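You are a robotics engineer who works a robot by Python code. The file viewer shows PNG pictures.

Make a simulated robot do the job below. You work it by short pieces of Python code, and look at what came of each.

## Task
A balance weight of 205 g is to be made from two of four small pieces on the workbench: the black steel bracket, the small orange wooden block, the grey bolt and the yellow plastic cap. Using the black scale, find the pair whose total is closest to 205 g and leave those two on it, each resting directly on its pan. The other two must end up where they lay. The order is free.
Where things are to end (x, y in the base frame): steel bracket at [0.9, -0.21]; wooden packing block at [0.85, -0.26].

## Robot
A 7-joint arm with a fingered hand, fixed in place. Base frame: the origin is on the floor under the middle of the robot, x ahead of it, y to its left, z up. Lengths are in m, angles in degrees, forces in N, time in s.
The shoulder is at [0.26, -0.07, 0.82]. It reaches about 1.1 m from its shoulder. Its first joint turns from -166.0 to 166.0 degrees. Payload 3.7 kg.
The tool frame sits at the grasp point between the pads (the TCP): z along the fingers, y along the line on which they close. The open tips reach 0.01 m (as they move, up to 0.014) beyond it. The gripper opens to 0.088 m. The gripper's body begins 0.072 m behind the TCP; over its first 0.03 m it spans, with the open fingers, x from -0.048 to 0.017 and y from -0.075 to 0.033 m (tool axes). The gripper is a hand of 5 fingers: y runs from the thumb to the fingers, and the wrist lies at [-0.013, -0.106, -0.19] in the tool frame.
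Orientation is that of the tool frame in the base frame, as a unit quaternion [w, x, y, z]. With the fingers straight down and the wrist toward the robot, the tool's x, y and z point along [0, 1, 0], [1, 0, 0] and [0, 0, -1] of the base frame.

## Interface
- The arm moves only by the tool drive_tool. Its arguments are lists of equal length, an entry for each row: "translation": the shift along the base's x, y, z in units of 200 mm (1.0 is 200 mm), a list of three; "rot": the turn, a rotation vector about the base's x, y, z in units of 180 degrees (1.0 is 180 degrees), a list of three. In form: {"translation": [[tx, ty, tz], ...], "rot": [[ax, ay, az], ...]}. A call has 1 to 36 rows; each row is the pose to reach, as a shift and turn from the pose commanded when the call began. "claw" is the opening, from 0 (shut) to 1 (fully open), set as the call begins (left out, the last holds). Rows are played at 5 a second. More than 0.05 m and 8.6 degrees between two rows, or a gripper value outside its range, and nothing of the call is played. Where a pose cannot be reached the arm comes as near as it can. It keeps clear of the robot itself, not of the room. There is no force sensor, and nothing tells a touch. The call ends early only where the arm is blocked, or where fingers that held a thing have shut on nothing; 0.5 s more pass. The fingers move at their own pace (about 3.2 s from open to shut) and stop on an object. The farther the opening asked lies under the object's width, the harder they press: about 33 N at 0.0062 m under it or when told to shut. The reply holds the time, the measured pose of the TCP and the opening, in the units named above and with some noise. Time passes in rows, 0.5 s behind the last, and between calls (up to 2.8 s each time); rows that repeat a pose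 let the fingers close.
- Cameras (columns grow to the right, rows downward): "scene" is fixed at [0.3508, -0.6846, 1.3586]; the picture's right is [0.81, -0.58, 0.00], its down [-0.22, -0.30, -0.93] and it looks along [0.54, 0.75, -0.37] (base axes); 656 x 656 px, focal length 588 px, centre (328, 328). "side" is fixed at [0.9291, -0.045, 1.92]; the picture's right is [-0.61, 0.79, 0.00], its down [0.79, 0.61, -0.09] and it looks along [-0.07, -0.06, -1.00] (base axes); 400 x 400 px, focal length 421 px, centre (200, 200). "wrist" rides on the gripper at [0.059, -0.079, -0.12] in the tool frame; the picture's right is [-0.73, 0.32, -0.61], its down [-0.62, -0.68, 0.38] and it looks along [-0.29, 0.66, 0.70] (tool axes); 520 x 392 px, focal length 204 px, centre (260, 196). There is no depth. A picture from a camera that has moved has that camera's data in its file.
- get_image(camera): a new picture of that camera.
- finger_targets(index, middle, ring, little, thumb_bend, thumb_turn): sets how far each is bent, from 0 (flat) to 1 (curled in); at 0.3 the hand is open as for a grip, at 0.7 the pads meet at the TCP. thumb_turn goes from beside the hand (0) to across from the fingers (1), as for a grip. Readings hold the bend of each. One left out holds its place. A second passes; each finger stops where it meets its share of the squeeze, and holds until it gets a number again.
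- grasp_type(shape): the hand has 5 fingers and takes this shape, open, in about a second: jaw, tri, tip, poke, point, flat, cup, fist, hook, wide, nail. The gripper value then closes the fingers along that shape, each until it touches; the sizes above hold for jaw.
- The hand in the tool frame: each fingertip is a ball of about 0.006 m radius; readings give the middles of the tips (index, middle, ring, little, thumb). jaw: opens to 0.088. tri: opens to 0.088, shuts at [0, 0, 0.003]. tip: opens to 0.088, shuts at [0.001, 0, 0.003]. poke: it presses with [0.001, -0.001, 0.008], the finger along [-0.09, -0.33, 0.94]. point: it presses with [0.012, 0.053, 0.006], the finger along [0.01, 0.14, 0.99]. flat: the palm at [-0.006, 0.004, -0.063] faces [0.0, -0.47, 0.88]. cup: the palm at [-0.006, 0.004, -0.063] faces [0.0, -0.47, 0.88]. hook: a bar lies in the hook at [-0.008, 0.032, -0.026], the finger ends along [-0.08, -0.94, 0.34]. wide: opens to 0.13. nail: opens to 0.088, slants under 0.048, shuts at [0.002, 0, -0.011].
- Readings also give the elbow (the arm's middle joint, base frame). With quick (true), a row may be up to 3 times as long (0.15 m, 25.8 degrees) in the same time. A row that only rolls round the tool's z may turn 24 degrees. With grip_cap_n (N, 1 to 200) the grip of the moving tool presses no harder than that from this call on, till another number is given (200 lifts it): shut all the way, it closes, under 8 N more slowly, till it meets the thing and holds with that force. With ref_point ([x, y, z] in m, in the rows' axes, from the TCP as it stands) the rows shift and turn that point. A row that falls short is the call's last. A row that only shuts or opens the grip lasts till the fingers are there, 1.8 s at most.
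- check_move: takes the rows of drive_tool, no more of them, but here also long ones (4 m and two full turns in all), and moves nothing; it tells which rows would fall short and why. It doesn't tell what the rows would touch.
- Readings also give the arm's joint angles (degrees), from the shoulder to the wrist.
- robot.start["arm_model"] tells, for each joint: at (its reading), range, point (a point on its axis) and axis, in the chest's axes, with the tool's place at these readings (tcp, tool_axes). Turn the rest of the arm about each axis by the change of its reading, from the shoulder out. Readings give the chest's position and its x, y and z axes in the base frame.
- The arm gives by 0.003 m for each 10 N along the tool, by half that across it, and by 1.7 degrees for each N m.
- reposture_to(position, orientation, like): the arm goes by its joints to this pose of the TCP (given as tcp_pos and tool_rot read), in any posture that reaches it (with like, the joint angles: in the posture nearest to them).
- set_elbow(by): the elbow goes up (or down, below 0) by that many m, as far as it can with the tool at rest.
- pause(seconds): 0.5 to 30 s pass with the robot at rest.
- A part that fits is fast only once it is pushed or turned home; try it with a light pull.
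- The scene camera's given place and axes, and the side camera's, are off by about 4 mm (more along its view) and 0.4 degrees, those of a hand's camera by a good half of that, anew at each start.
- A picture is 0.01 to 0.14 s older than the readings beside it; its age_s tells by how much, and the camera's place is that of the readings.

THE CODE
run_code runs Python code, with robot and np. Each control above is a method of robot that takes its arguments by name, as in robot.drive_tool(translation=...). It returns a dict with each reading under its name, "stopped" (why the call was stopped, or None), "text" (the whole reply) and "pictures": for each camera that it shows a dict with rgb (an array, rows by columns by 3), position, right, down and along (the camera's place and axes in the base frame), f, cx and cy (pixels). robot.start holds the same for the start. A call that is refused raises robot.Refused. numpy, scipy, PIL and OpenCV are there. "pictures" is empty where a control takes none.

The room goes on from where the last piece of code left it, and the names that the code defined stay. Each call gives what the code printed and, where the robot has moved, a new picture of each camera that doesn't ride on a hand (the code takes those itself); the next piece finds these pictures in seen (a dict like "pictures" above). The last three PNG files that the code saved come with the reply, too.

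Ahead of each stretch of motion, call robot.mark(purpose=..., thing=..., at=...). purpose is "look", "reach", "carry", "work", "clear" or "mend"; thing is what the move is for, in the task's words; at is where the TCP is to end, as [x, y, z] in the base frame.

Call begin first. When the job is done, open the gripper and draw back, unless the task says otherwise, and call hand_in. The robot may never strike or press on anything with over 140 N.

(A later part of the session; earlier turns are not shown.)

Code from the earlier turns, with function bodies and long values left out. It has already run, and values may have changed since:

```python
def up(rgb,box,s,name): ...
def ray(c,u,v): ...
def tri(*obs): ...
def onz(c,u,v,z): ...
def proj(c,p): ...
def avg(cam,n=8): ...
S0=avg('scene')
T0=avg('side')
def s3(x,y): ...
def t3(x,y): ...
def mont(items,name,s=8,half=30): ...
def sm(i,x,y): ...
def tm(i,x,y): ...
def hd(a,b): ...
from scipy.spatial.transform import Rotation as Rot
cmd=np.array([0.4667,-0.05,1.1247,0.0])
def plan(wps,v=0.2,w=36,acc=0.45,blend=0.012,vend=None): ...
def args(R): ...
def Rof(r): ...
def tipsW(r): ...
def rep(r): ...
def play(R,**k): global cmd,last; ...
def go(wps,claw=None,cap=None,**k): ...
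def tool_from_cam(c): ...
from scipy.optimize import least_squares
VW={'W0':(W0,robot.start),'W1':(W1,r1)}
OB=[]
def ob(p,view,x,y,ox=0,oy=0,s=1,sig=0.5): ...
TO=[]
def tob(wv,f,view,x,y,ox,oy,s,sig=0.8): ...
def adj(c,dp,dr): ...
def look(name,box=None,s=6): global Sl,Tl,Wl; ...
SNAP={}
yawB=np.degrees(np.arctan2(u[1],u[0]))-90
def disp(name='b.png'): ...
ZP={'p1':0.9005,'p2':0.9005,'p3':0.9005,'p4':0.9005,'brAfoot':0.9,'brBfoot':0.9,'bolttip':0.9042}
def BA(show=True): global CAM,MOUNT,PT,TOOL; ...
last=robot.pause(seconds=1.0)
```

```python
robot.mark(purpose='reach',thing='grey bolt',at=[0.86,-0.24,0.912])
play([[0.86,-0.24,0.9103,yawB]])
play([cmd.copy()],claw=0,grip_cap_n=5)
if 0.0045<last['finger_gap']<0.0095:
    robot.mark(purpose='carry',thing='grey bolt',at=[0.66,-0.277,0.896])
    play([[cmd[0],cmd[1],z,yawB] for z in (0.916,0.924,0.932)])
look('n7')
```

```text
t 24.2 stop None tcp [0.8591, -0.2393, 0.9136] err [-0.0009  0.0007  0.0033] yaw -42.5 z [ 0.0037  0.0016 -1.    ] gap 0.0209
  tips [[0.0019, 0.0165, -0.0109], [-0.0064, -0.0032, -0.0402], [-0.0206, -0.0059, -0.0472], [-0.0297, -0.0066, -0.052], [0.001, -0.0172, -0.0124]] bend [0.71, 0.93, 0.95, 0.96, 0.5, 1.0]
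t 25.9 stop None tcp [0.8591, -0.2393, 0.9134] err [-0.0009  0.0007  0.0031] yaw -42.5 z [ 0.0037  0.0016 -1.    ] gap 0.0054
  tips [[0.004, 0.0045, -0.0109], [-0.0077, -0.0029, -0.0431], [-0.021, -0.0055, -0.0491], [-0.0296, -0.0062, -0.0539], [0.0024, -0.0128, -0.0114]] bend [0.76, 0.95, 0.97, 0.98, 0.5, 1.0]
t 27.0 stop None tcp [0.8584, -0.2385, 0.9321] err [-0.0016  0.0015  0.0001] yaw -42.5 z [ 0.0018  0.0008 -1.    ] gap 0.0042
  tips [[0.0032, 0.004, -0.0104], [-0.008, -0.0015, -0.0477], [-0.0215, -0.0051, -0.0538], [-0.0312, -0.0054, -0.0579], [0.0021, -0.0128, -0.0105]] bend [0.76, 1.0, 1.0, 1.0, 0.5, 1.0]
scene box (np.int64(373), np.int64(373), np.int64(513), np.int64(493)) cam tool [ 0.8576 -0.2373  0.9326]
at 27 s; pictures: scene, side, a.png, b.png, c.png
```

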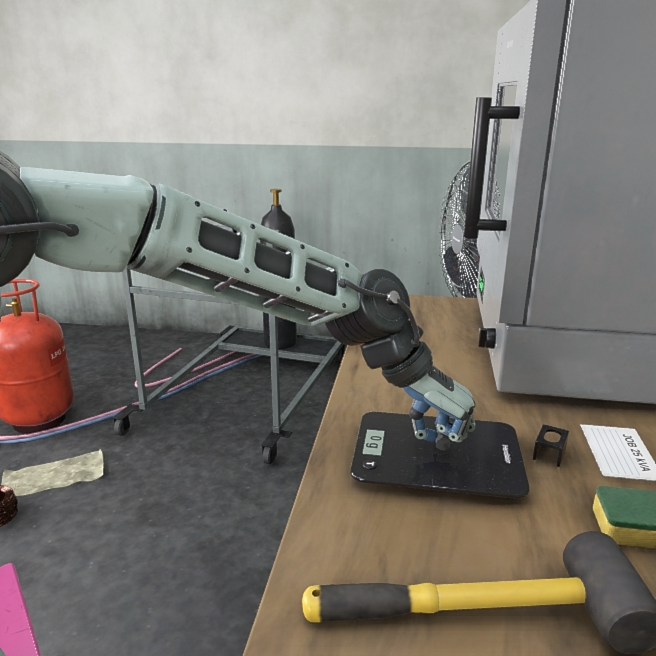

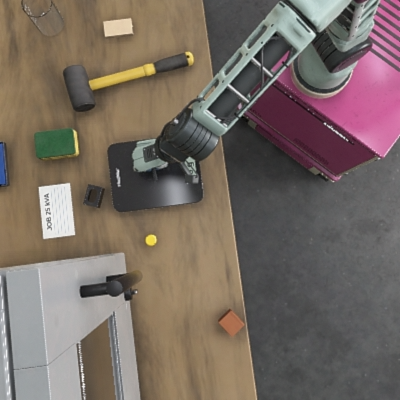

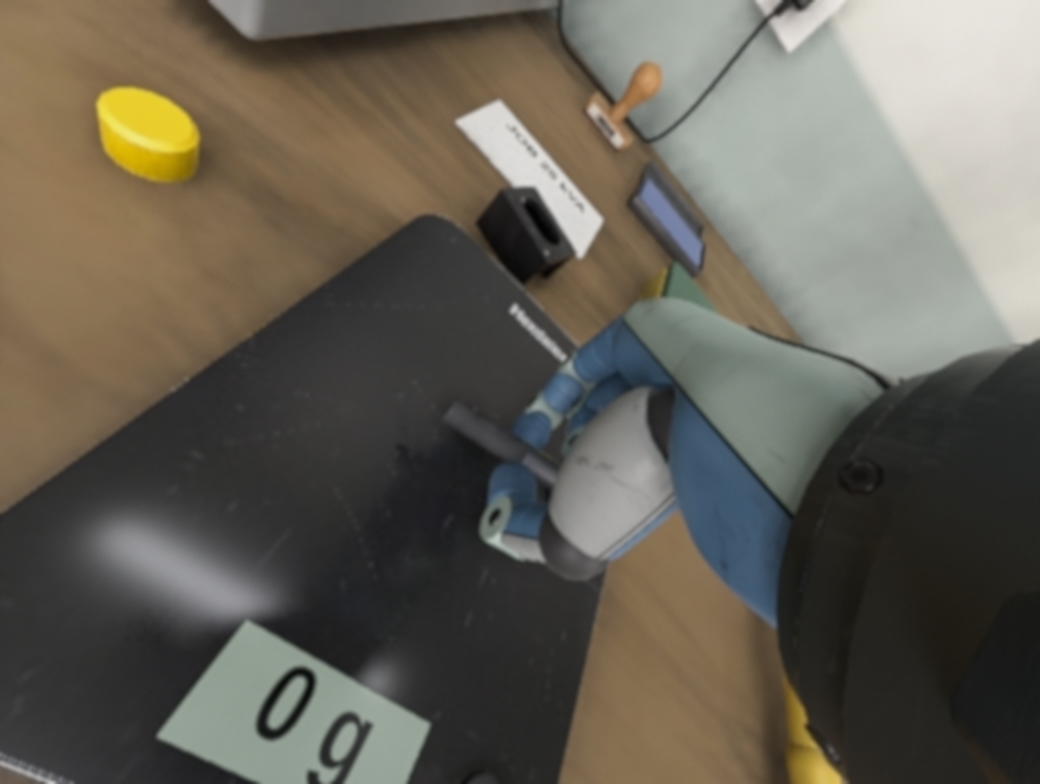

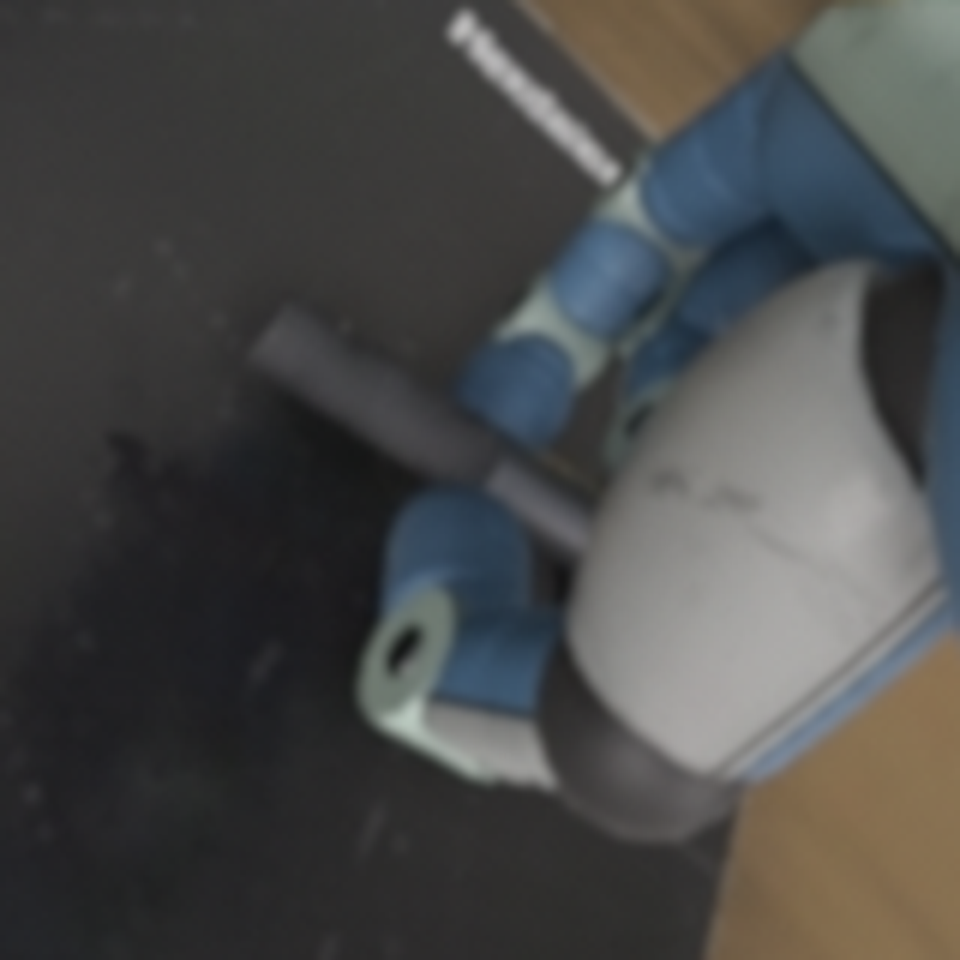

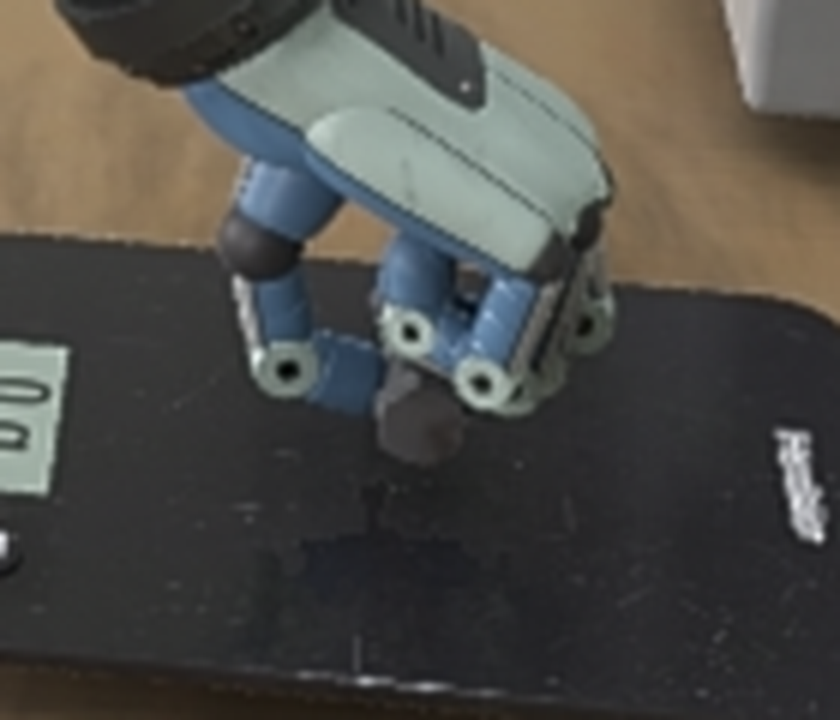

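```python
def wc(c,r):
    R=Rof(r);return adj(c,R@MOUNT[:3],R@MOUNT[3:])
print('oven corner',tri((wc(Wl,last),255/2,41/2),(CAM['S'],498.5,391)))
robot.mark(purpose='carry',thing='grey bolt',at=[0.661,-0.28,0.896])
go([[0.85,-0.242,0.937,yawB],[0.72,-0.268,0.935,-46],[0.663,-0.28,0.922,-47.5],[0.6614,-0.28,0.8955,-47.5]],v=0.15,acc=0.3,vend=0.1,blend=0.01)
print(tipsW(last)[[0,4]])
if last['finger_gap']>0.003 and not last['stopped']:
    robot.mark(purpose='clear',thing='grey bolt',at=[0.661,-0.28,0.93])
    play([cmd.copy()],claw=0.28)
look('n8')
```

```text
oven corner (array([ 1.0579, -0.1679,  0.9165]), [np.float64(0.00023536306095711052), np.float64(0.00023536306095685612)])
t 29.9 stop None tcp [0.659, -0.2785, 0.8964] err [-0.0024  0.0015  0.0009] yaw -47.4 z [-0.0026  0.0011 -1.    ] gap 0.004
  tips [[0.0039, 0.0061, -0.0101], [-0.008, -0.0015, -0.0477], [-0.0215, -0.0051, -0.0538], [-0.0312, -0.0054, -0.0579], [0.0019, -0.0136, -0.012]] bend [0.75, 1.0, 1.0, 1.0, 0.5, 1.0]
[[ 0.666  -0.2804  0.9065]
 [ 0.6512 -0.2672  0.9084]]
t 31.4 stop None tcp [0.6591, -0.2784, 0.8969] err [-0.0023  0.0016  0.0014] yaw -47.4 z [-0.0026  0.0011 -1.    ] gap 0.0234
  tips [[0.0016, 0.018, -0.0101], [-0.0063, -0.0024, -0.0398], [-0.0214, -0.0062, -0.0473], [-0.0313, -0.0064, -0.0534], [0.0019, -0.0188, -0.0104]] bend [0.7, 0.93, 0.95, 0.97, 0.5, 1.0]
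scene box (np.int64(269), np.int64(476), np.int64(409), np.int64(596)) cam tool [ 0.658  -0.2789  0.8971]
at 31 s; pictures: scene, side, a.png, b.png, c.png
```

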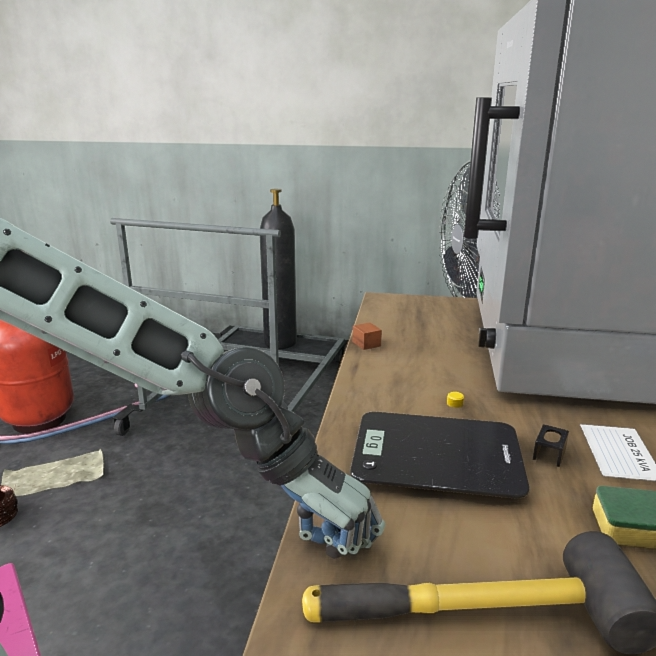

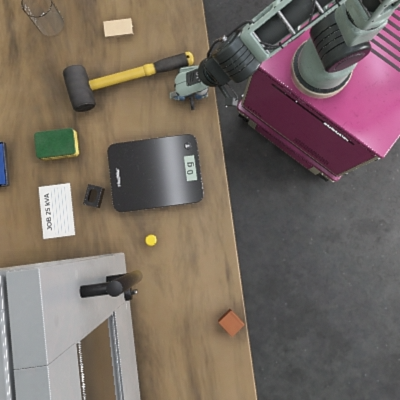

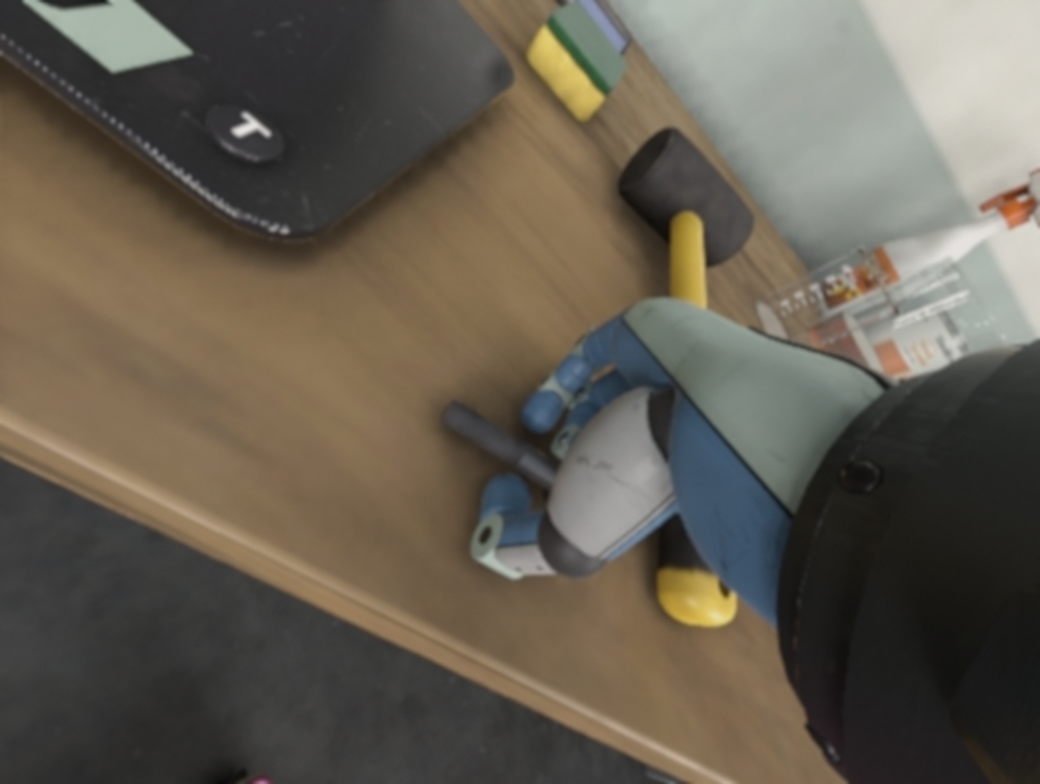

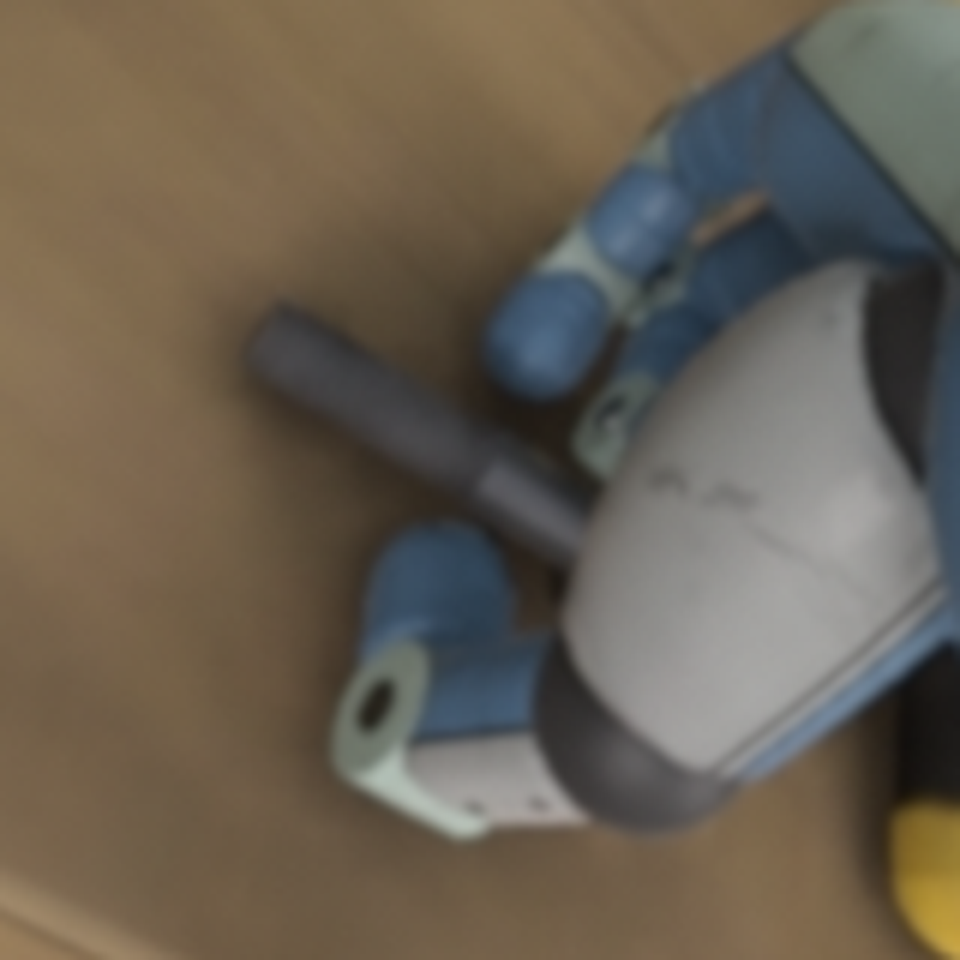

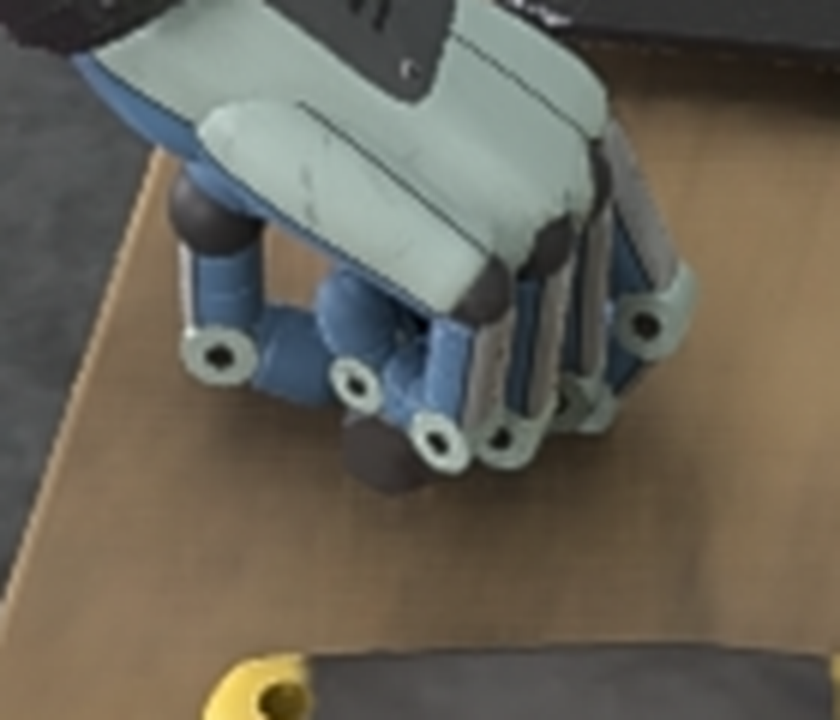

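```python
robot.mark(purpose='reach',thing='yellow plastic cap',at=[0.996,-0.135,0.911])
R=plan([[0.6614,-0.28,0.945,-47.5],[0.72,-0.25,0.968,-49],[0.94,-0.15,0.968,-56],[0.982,-0.136,0.952,-58]],blend=0.01)
print(len(R),robot.check_move(**args(R))['text'])
play(R)
last=robot.grasp_type(shape='tri');rep(last)
look('c1')
```

```text
13 every row is in reach
fingertips at the last pose, as now bent (base frame): [[0.992, -0.15, 0.963], [0.973, -0.137, 0.993], [0.96, -0.141, 1.0], [0.951, -0.147, 1.006], [0.972, -0.118, 0.964]]
t 34.5 stop None tcp [0.9777, -0.1349, 0.9529] err [-0.0043  0.0011  0.0009] yaw -58.1 z [-0.0005  0.0019 -1.    ] gap 0.0234
  tips [[0.0016, 0.018, -0.0101], [-0.0063, -0.0024, -0.0398], [-0.0214, -0.0062, -0.0473], [-0.032, -0.0066, -0.0521], [0.0019, -0.0188, -0.0104]] bend [0.7, 0.93, 0.95, 0.96, 0.5, 1.0]
t 35.4 stop None tcp [0.9774, -0.135, 0.9531] err [-0.0046  0.001   0.0011] yaw -58.1 z [ 0.  0. -1.] gap 0.0806
  tips [[0.0059, 0.0483, 0.0037], [-0.0071, 0.0466, 0.0041], [-0.0214, -0.0062, -0.0473], [-0.032, -0.0066, -0.0521], [-0.0005, -0.0487, 0.002]] bend [0.32, 0.33, 0.95, 0.96, 0.34, 0.97]
scene box (np.int64(379), np.int64(306), np.int64(519), np.int64(426)) cam tool [ 0.9763 -0.1345  0.9542]
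at 36 s; pictures: scene, side, a.png, b.png, c.png
```

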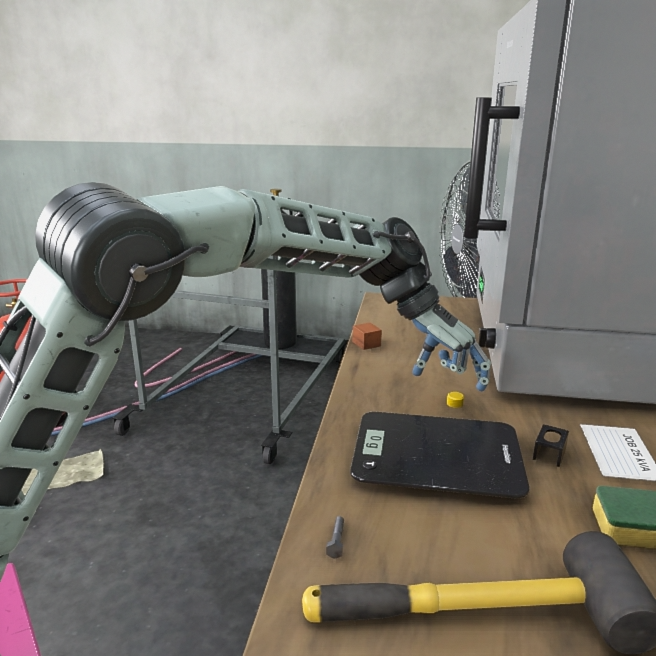

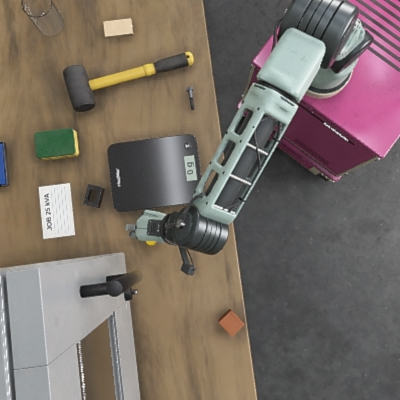

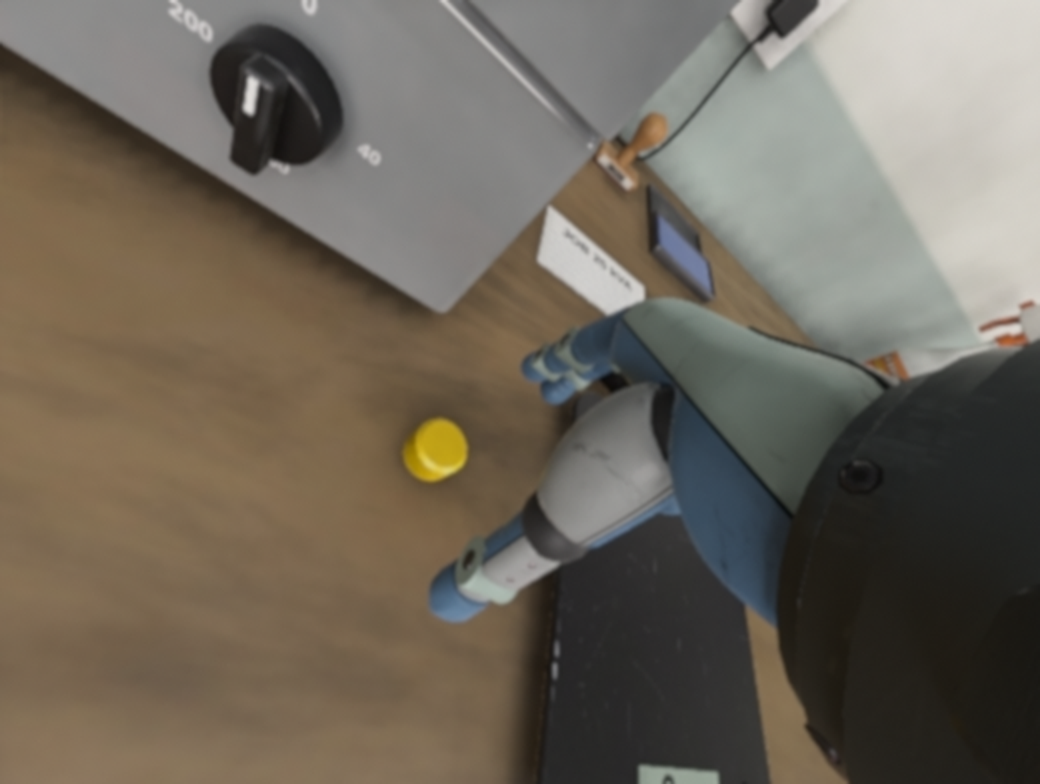

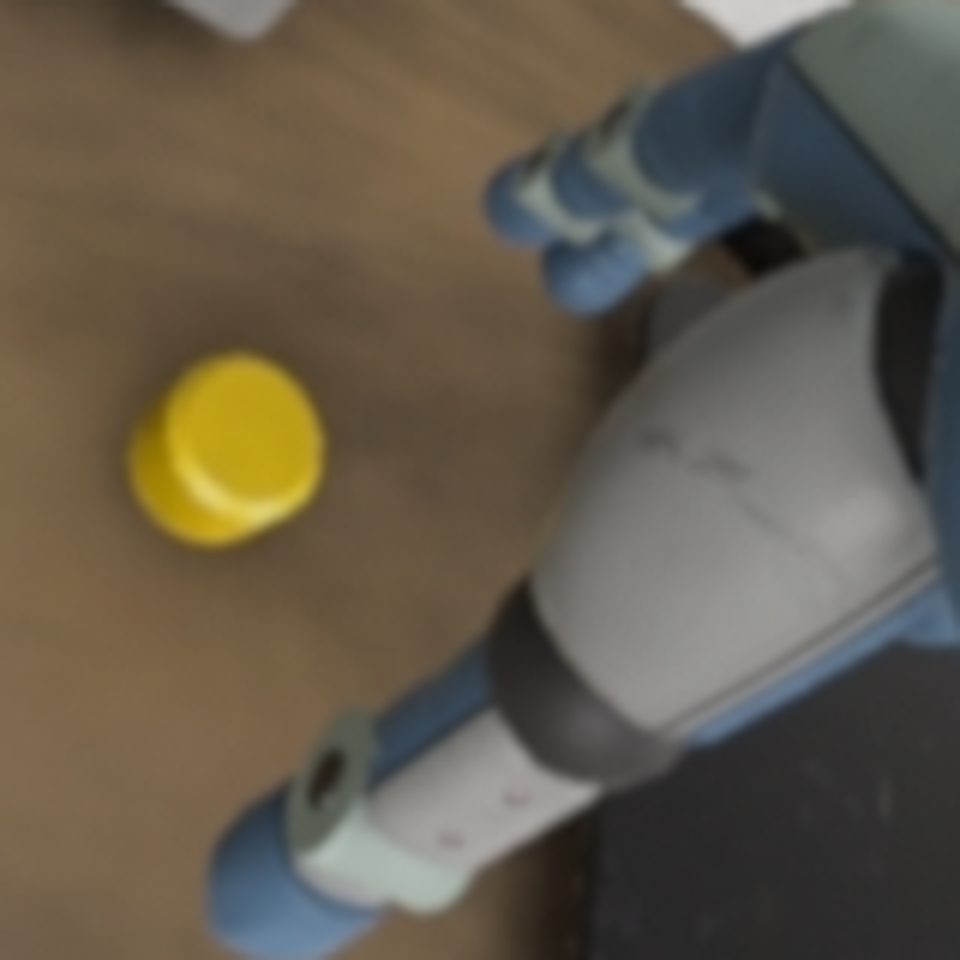

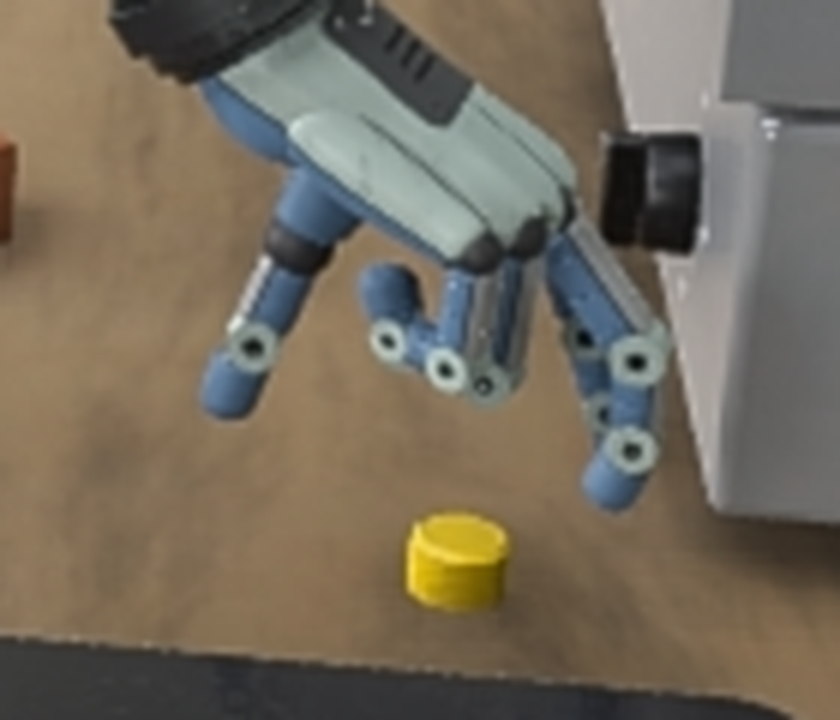

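```python
c=wc(Wl,last)
top,e=tri((c,180+245/6,150+438/6),(CAM['S'],379+459/6,306+539/6));print(top,e)
bot=onz(c,180+207/6,150+466/6,0.9);print(bot)
print('diam',np.linalg.norm(onz(c,180+240/6,150+353/6,top[2])-onz(c,180+252/6,150+523/6,top[2])))
capP=(top[:2]+bot[:2])/2
assert np.linalg.norm(capP-[0.996,-0.135])<0.005
robot.mark(purpose='reach',thing='yellow plastic cap',at=[*capP.tolist(),0.911])
go([[capP[0]+0.001,capP[1]-0.001,0.935,-58],[capP[0]+0.0017,capP[1]-0.001,0.9103,-58]],v=0.05,acc=0.12,blend=0.005,claw=0.46)
look('c2');print(tipsW(last))
```

```text
[ 0.9955 -0.1348  0.9132] [np.float64(0.0001936214677057046), np.float64(0.00019362146770545438)]
[ 0.995  -0.1348  0.9   ]
diam 0.026653995312557587
t 37.4 stop None tcp [0.9956, -0.1352, 0.9117] err [-0.0014  0.0006  0.0014] yaw -58.1 z [ 0.  0. -1.] gap 0.0397
  tips [[0.0068, 0.0263, 0.0046], [-0.0074, 0.0258, 0.0026], [-0.0214, -0.0062, -0.0473], [-0.032, -0.0066, -0.0521], [0.0, -0.0278, 0.0024]] bend [0.51, 0.52, 0.95, 0.96, 0.52, 1.0]
scene box (np.int64(385), np.int64(326), np.int64(525), np.int64(446)) cam tool [ 0.9957 -0.1348  0.9117]
[[ 1.0153 -0.1539  0.9071]
 [ 1.003  -0.161   0.9091]
 [ 0.9742 -0.1413  0.959 ]
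 [ 0.965  -0.1465  0.9638]
 [ 0.9809 -0.1116  0.9093]]
at 37 s; pictures: scene, side, a.png, b.png, c.png
```

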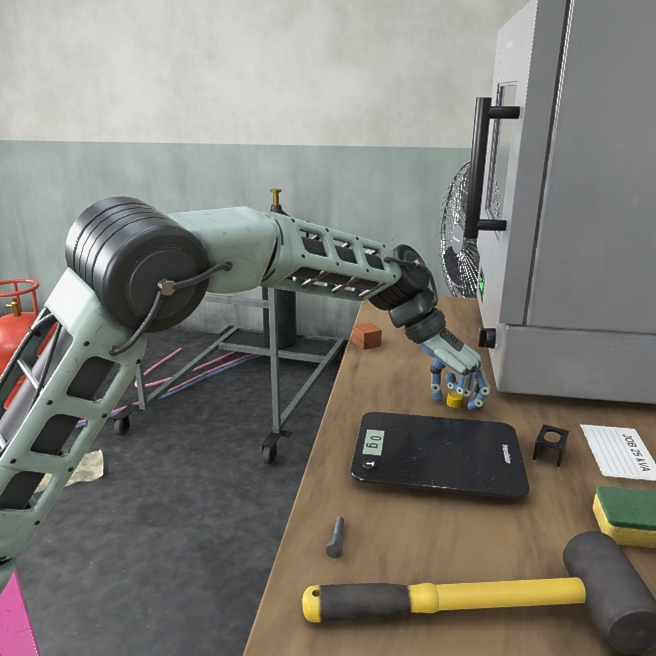

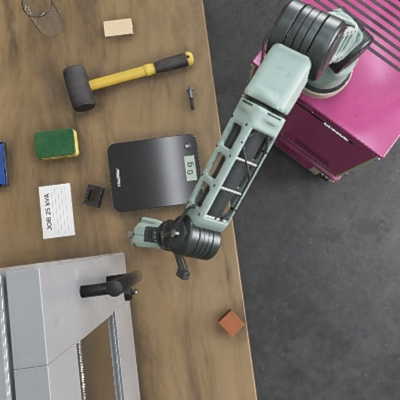

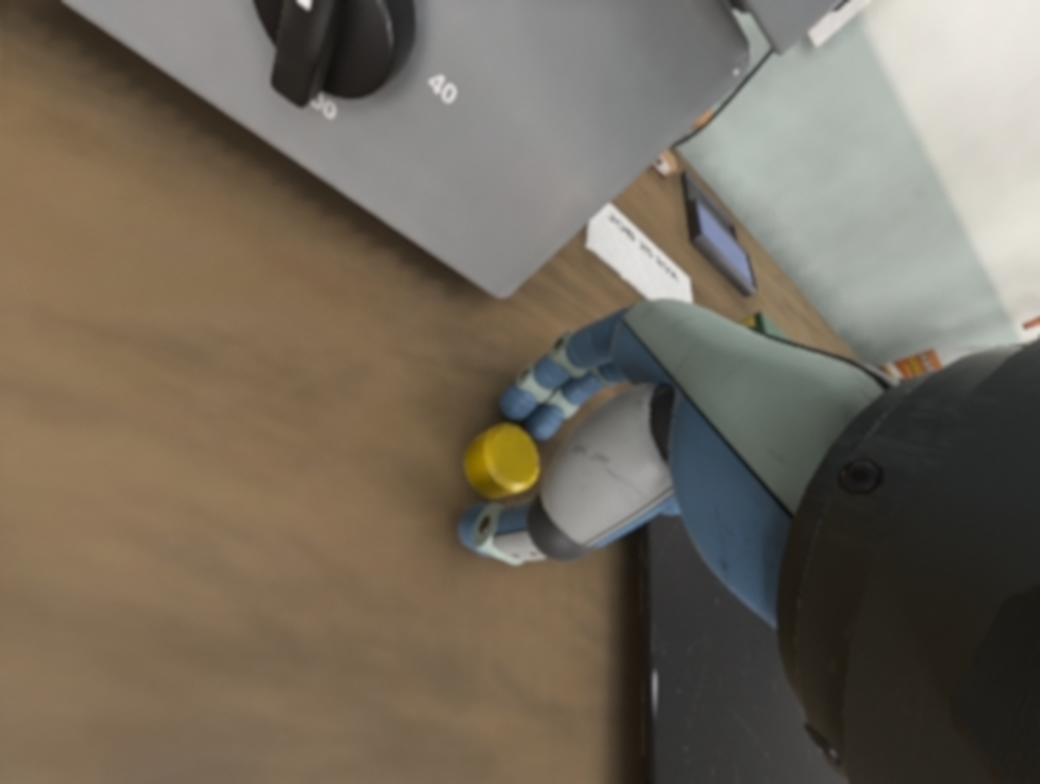

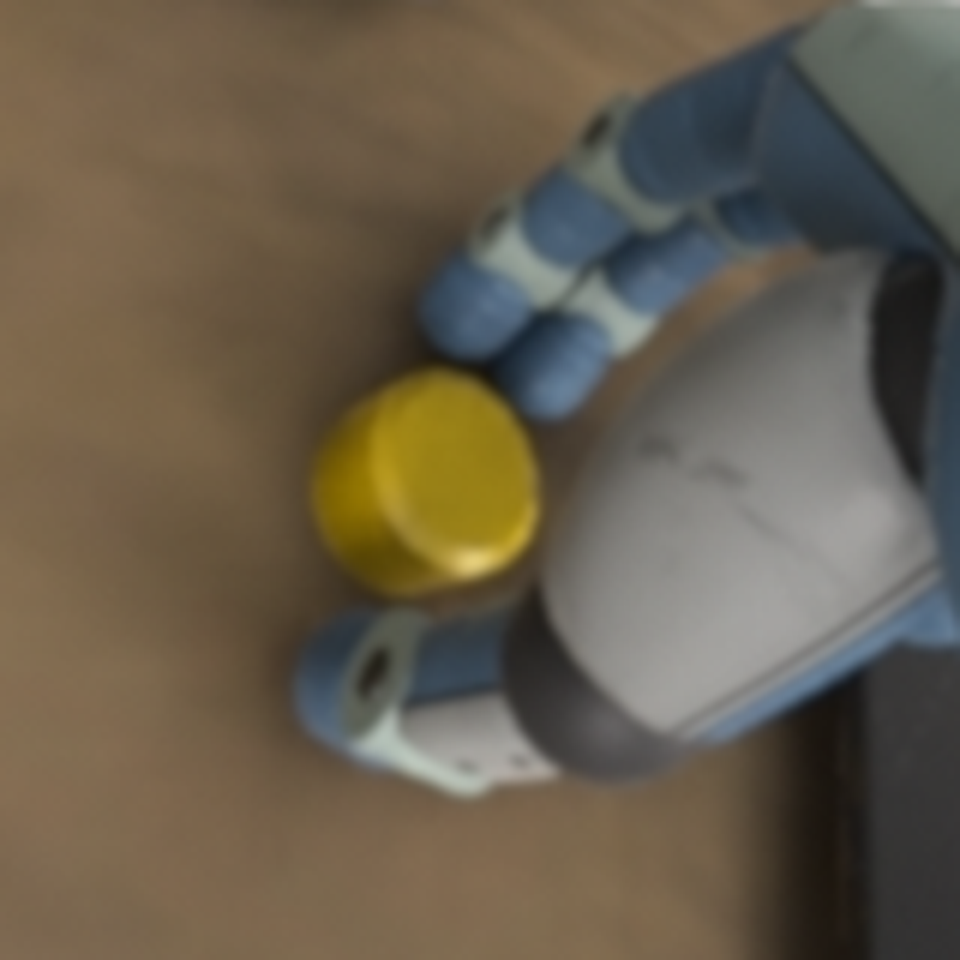

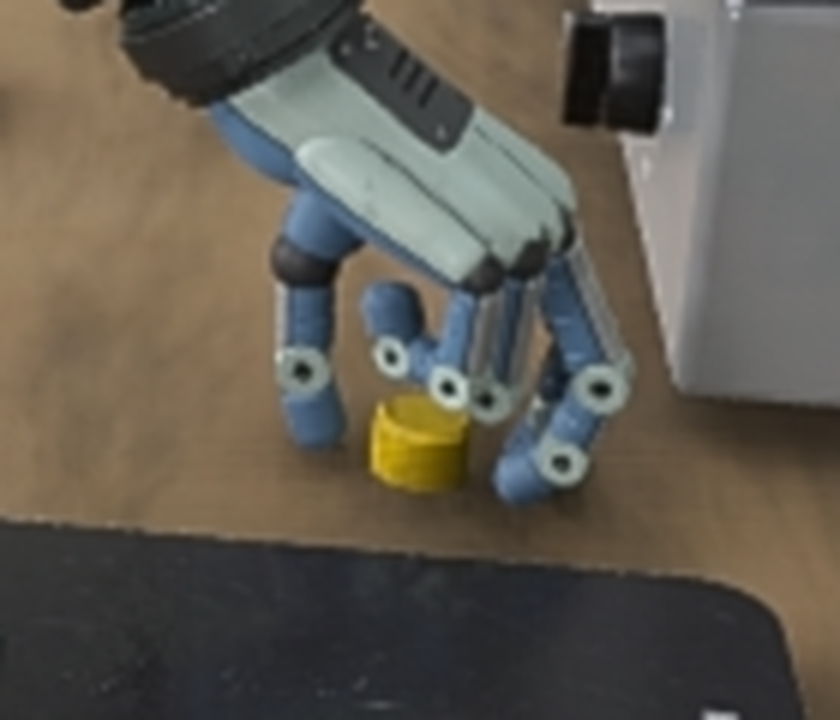

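```python
capPick=cmd.copy()
play([cmd.copy()],claw=0,grip_cap_n=8)
capAct=np.array(last['tcp_pos'])
if last['finger_gap']>0.02:
    robot.mark(purpose='carry',thing='yellow plastic cap',at=[0.885,-0.215,0.929])
    play([[cmd[0],cmd[1],0.917,-58],[cmd[0]-0.001,cmd[1]-0.001,0.929,-58],[cmd[0]-0.005,cmd[1]-0.003,0.942,-58]])
look('c3')
```

```text
t 39.3 stop None tcp [0.9955, -0.1352, 0.9119] err [-0.0015  0.0006  0.0016] yaw -58.1 z [ 0.  0. -1.] gap 0.0163
  tips [[0.008, 0.0138, 0.004], [-0.0068, 0.0113, 0.0028], [-0.0213, -0.006, -0.0497], [-0.03, -0.006, -0.0547], [0.0003, -0.0177, 0.0022]] bend [0.62, 0.64, 0.98, 0.99, 0.6, 1.0]
scene box (np.int64(385), np.int64(326), np.int64(525), np.int64(446)) cam tool [ 0.9956 -0.1347  0.9119]
at 39 s; pictures: scene, side, a.png, b.png, c.png
```

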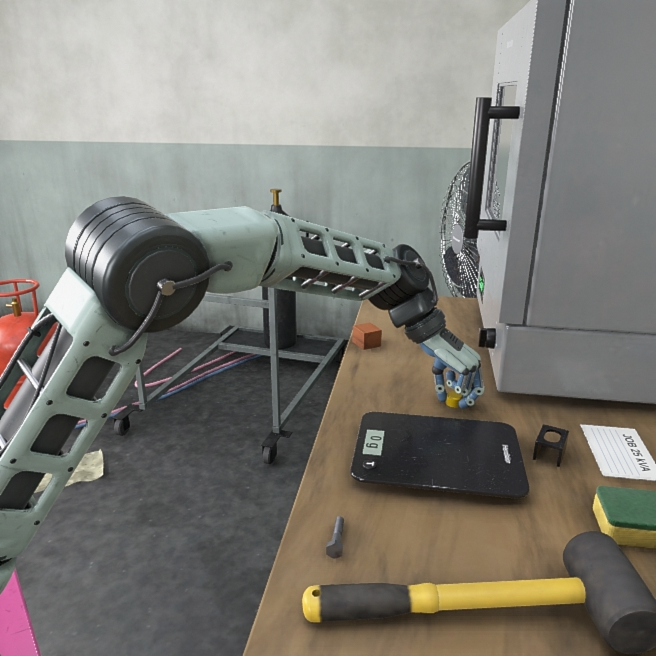

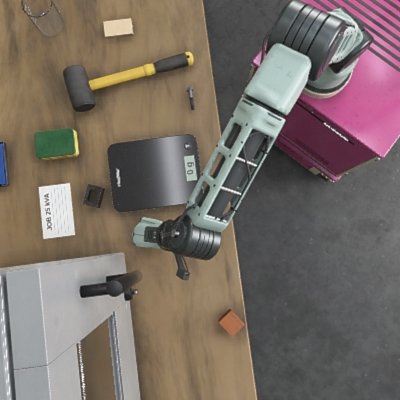

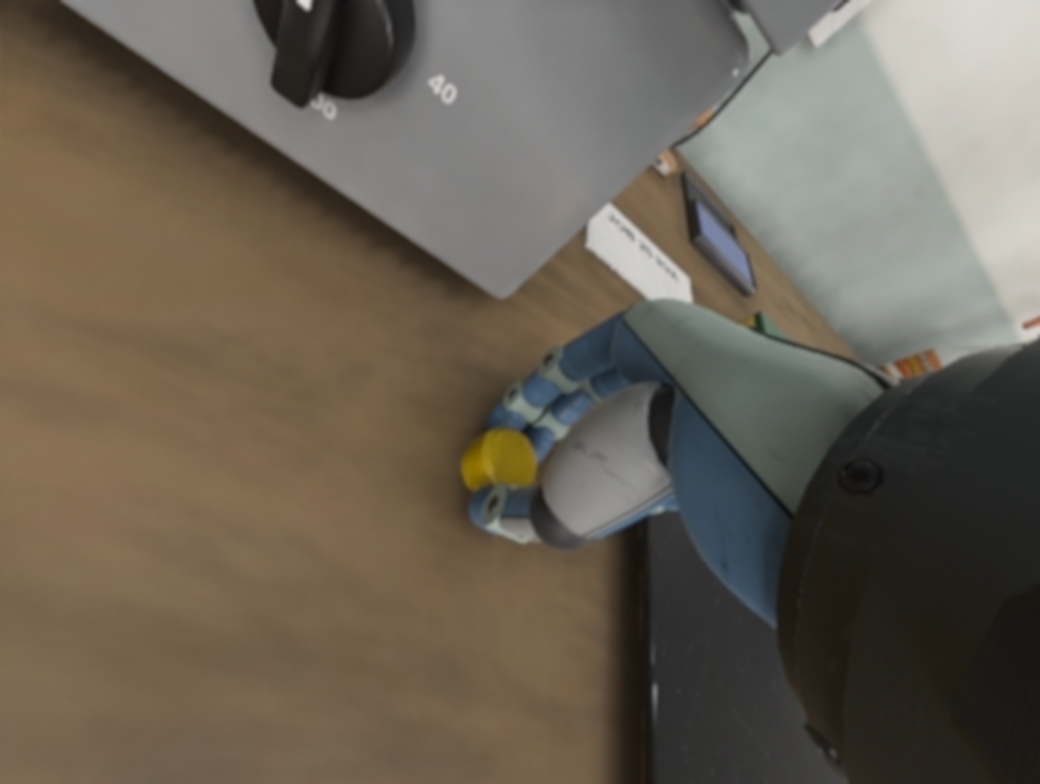

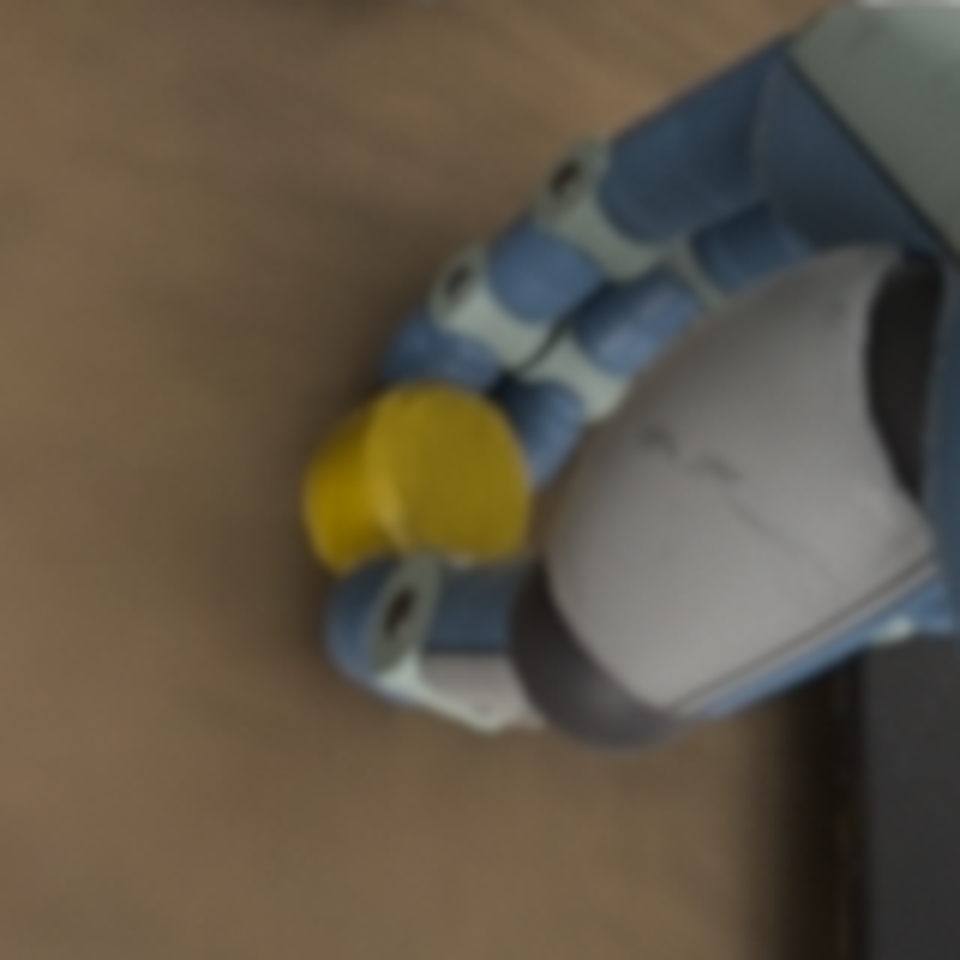

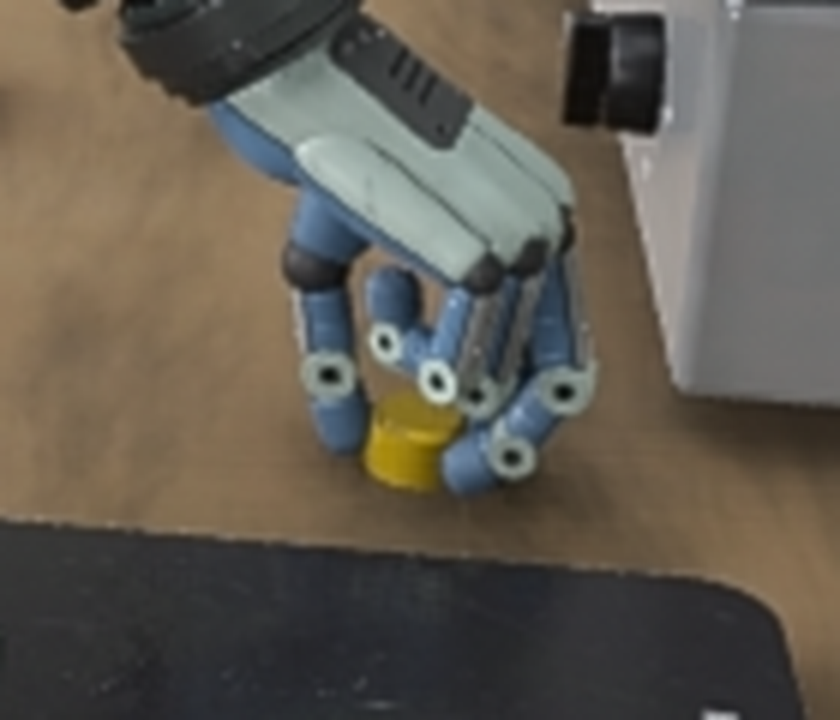

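```python
robot.mark(purpose='carry',thing='yellow plastic cap',at=[0.885,-0.215,0.929])
play([[cmd[0],cmd[1],0.915,-58],[cmd[0]-0.001,cmd[1]-0.001,0.923,-58],[cmd[0]-0.002,cmd[1]-0.002,0.930,-58]],grip_cap_n=4)
look('c4')
```

```text
t 40.3 stop None tcp [0.9929, -0.1368, 0.9317] err [-0.0021  0.001   0.0017] yaw -58.1 z [ 0.  0. -1.] gap 0.0172
  tips [[0.008, 0.0138, 0.004], [-0.007, 0.013, 0.0031], [-0.021, -0.0041, -0.0529], [-0.0311, -0.0048, -0.0585], [-0.001, -0.0192, 0.0036]] bend [0.63, 0.64, 1.0, 1.0, 0.6, 1.0]
scene box (np.int64(386), np.int64(316), np.int64(526), np.int64(436)) cam tool [ 0.9931 -0.1371  0.9319]
at 40 s; pictures: scene, side, a.png, b.png, c.png
```

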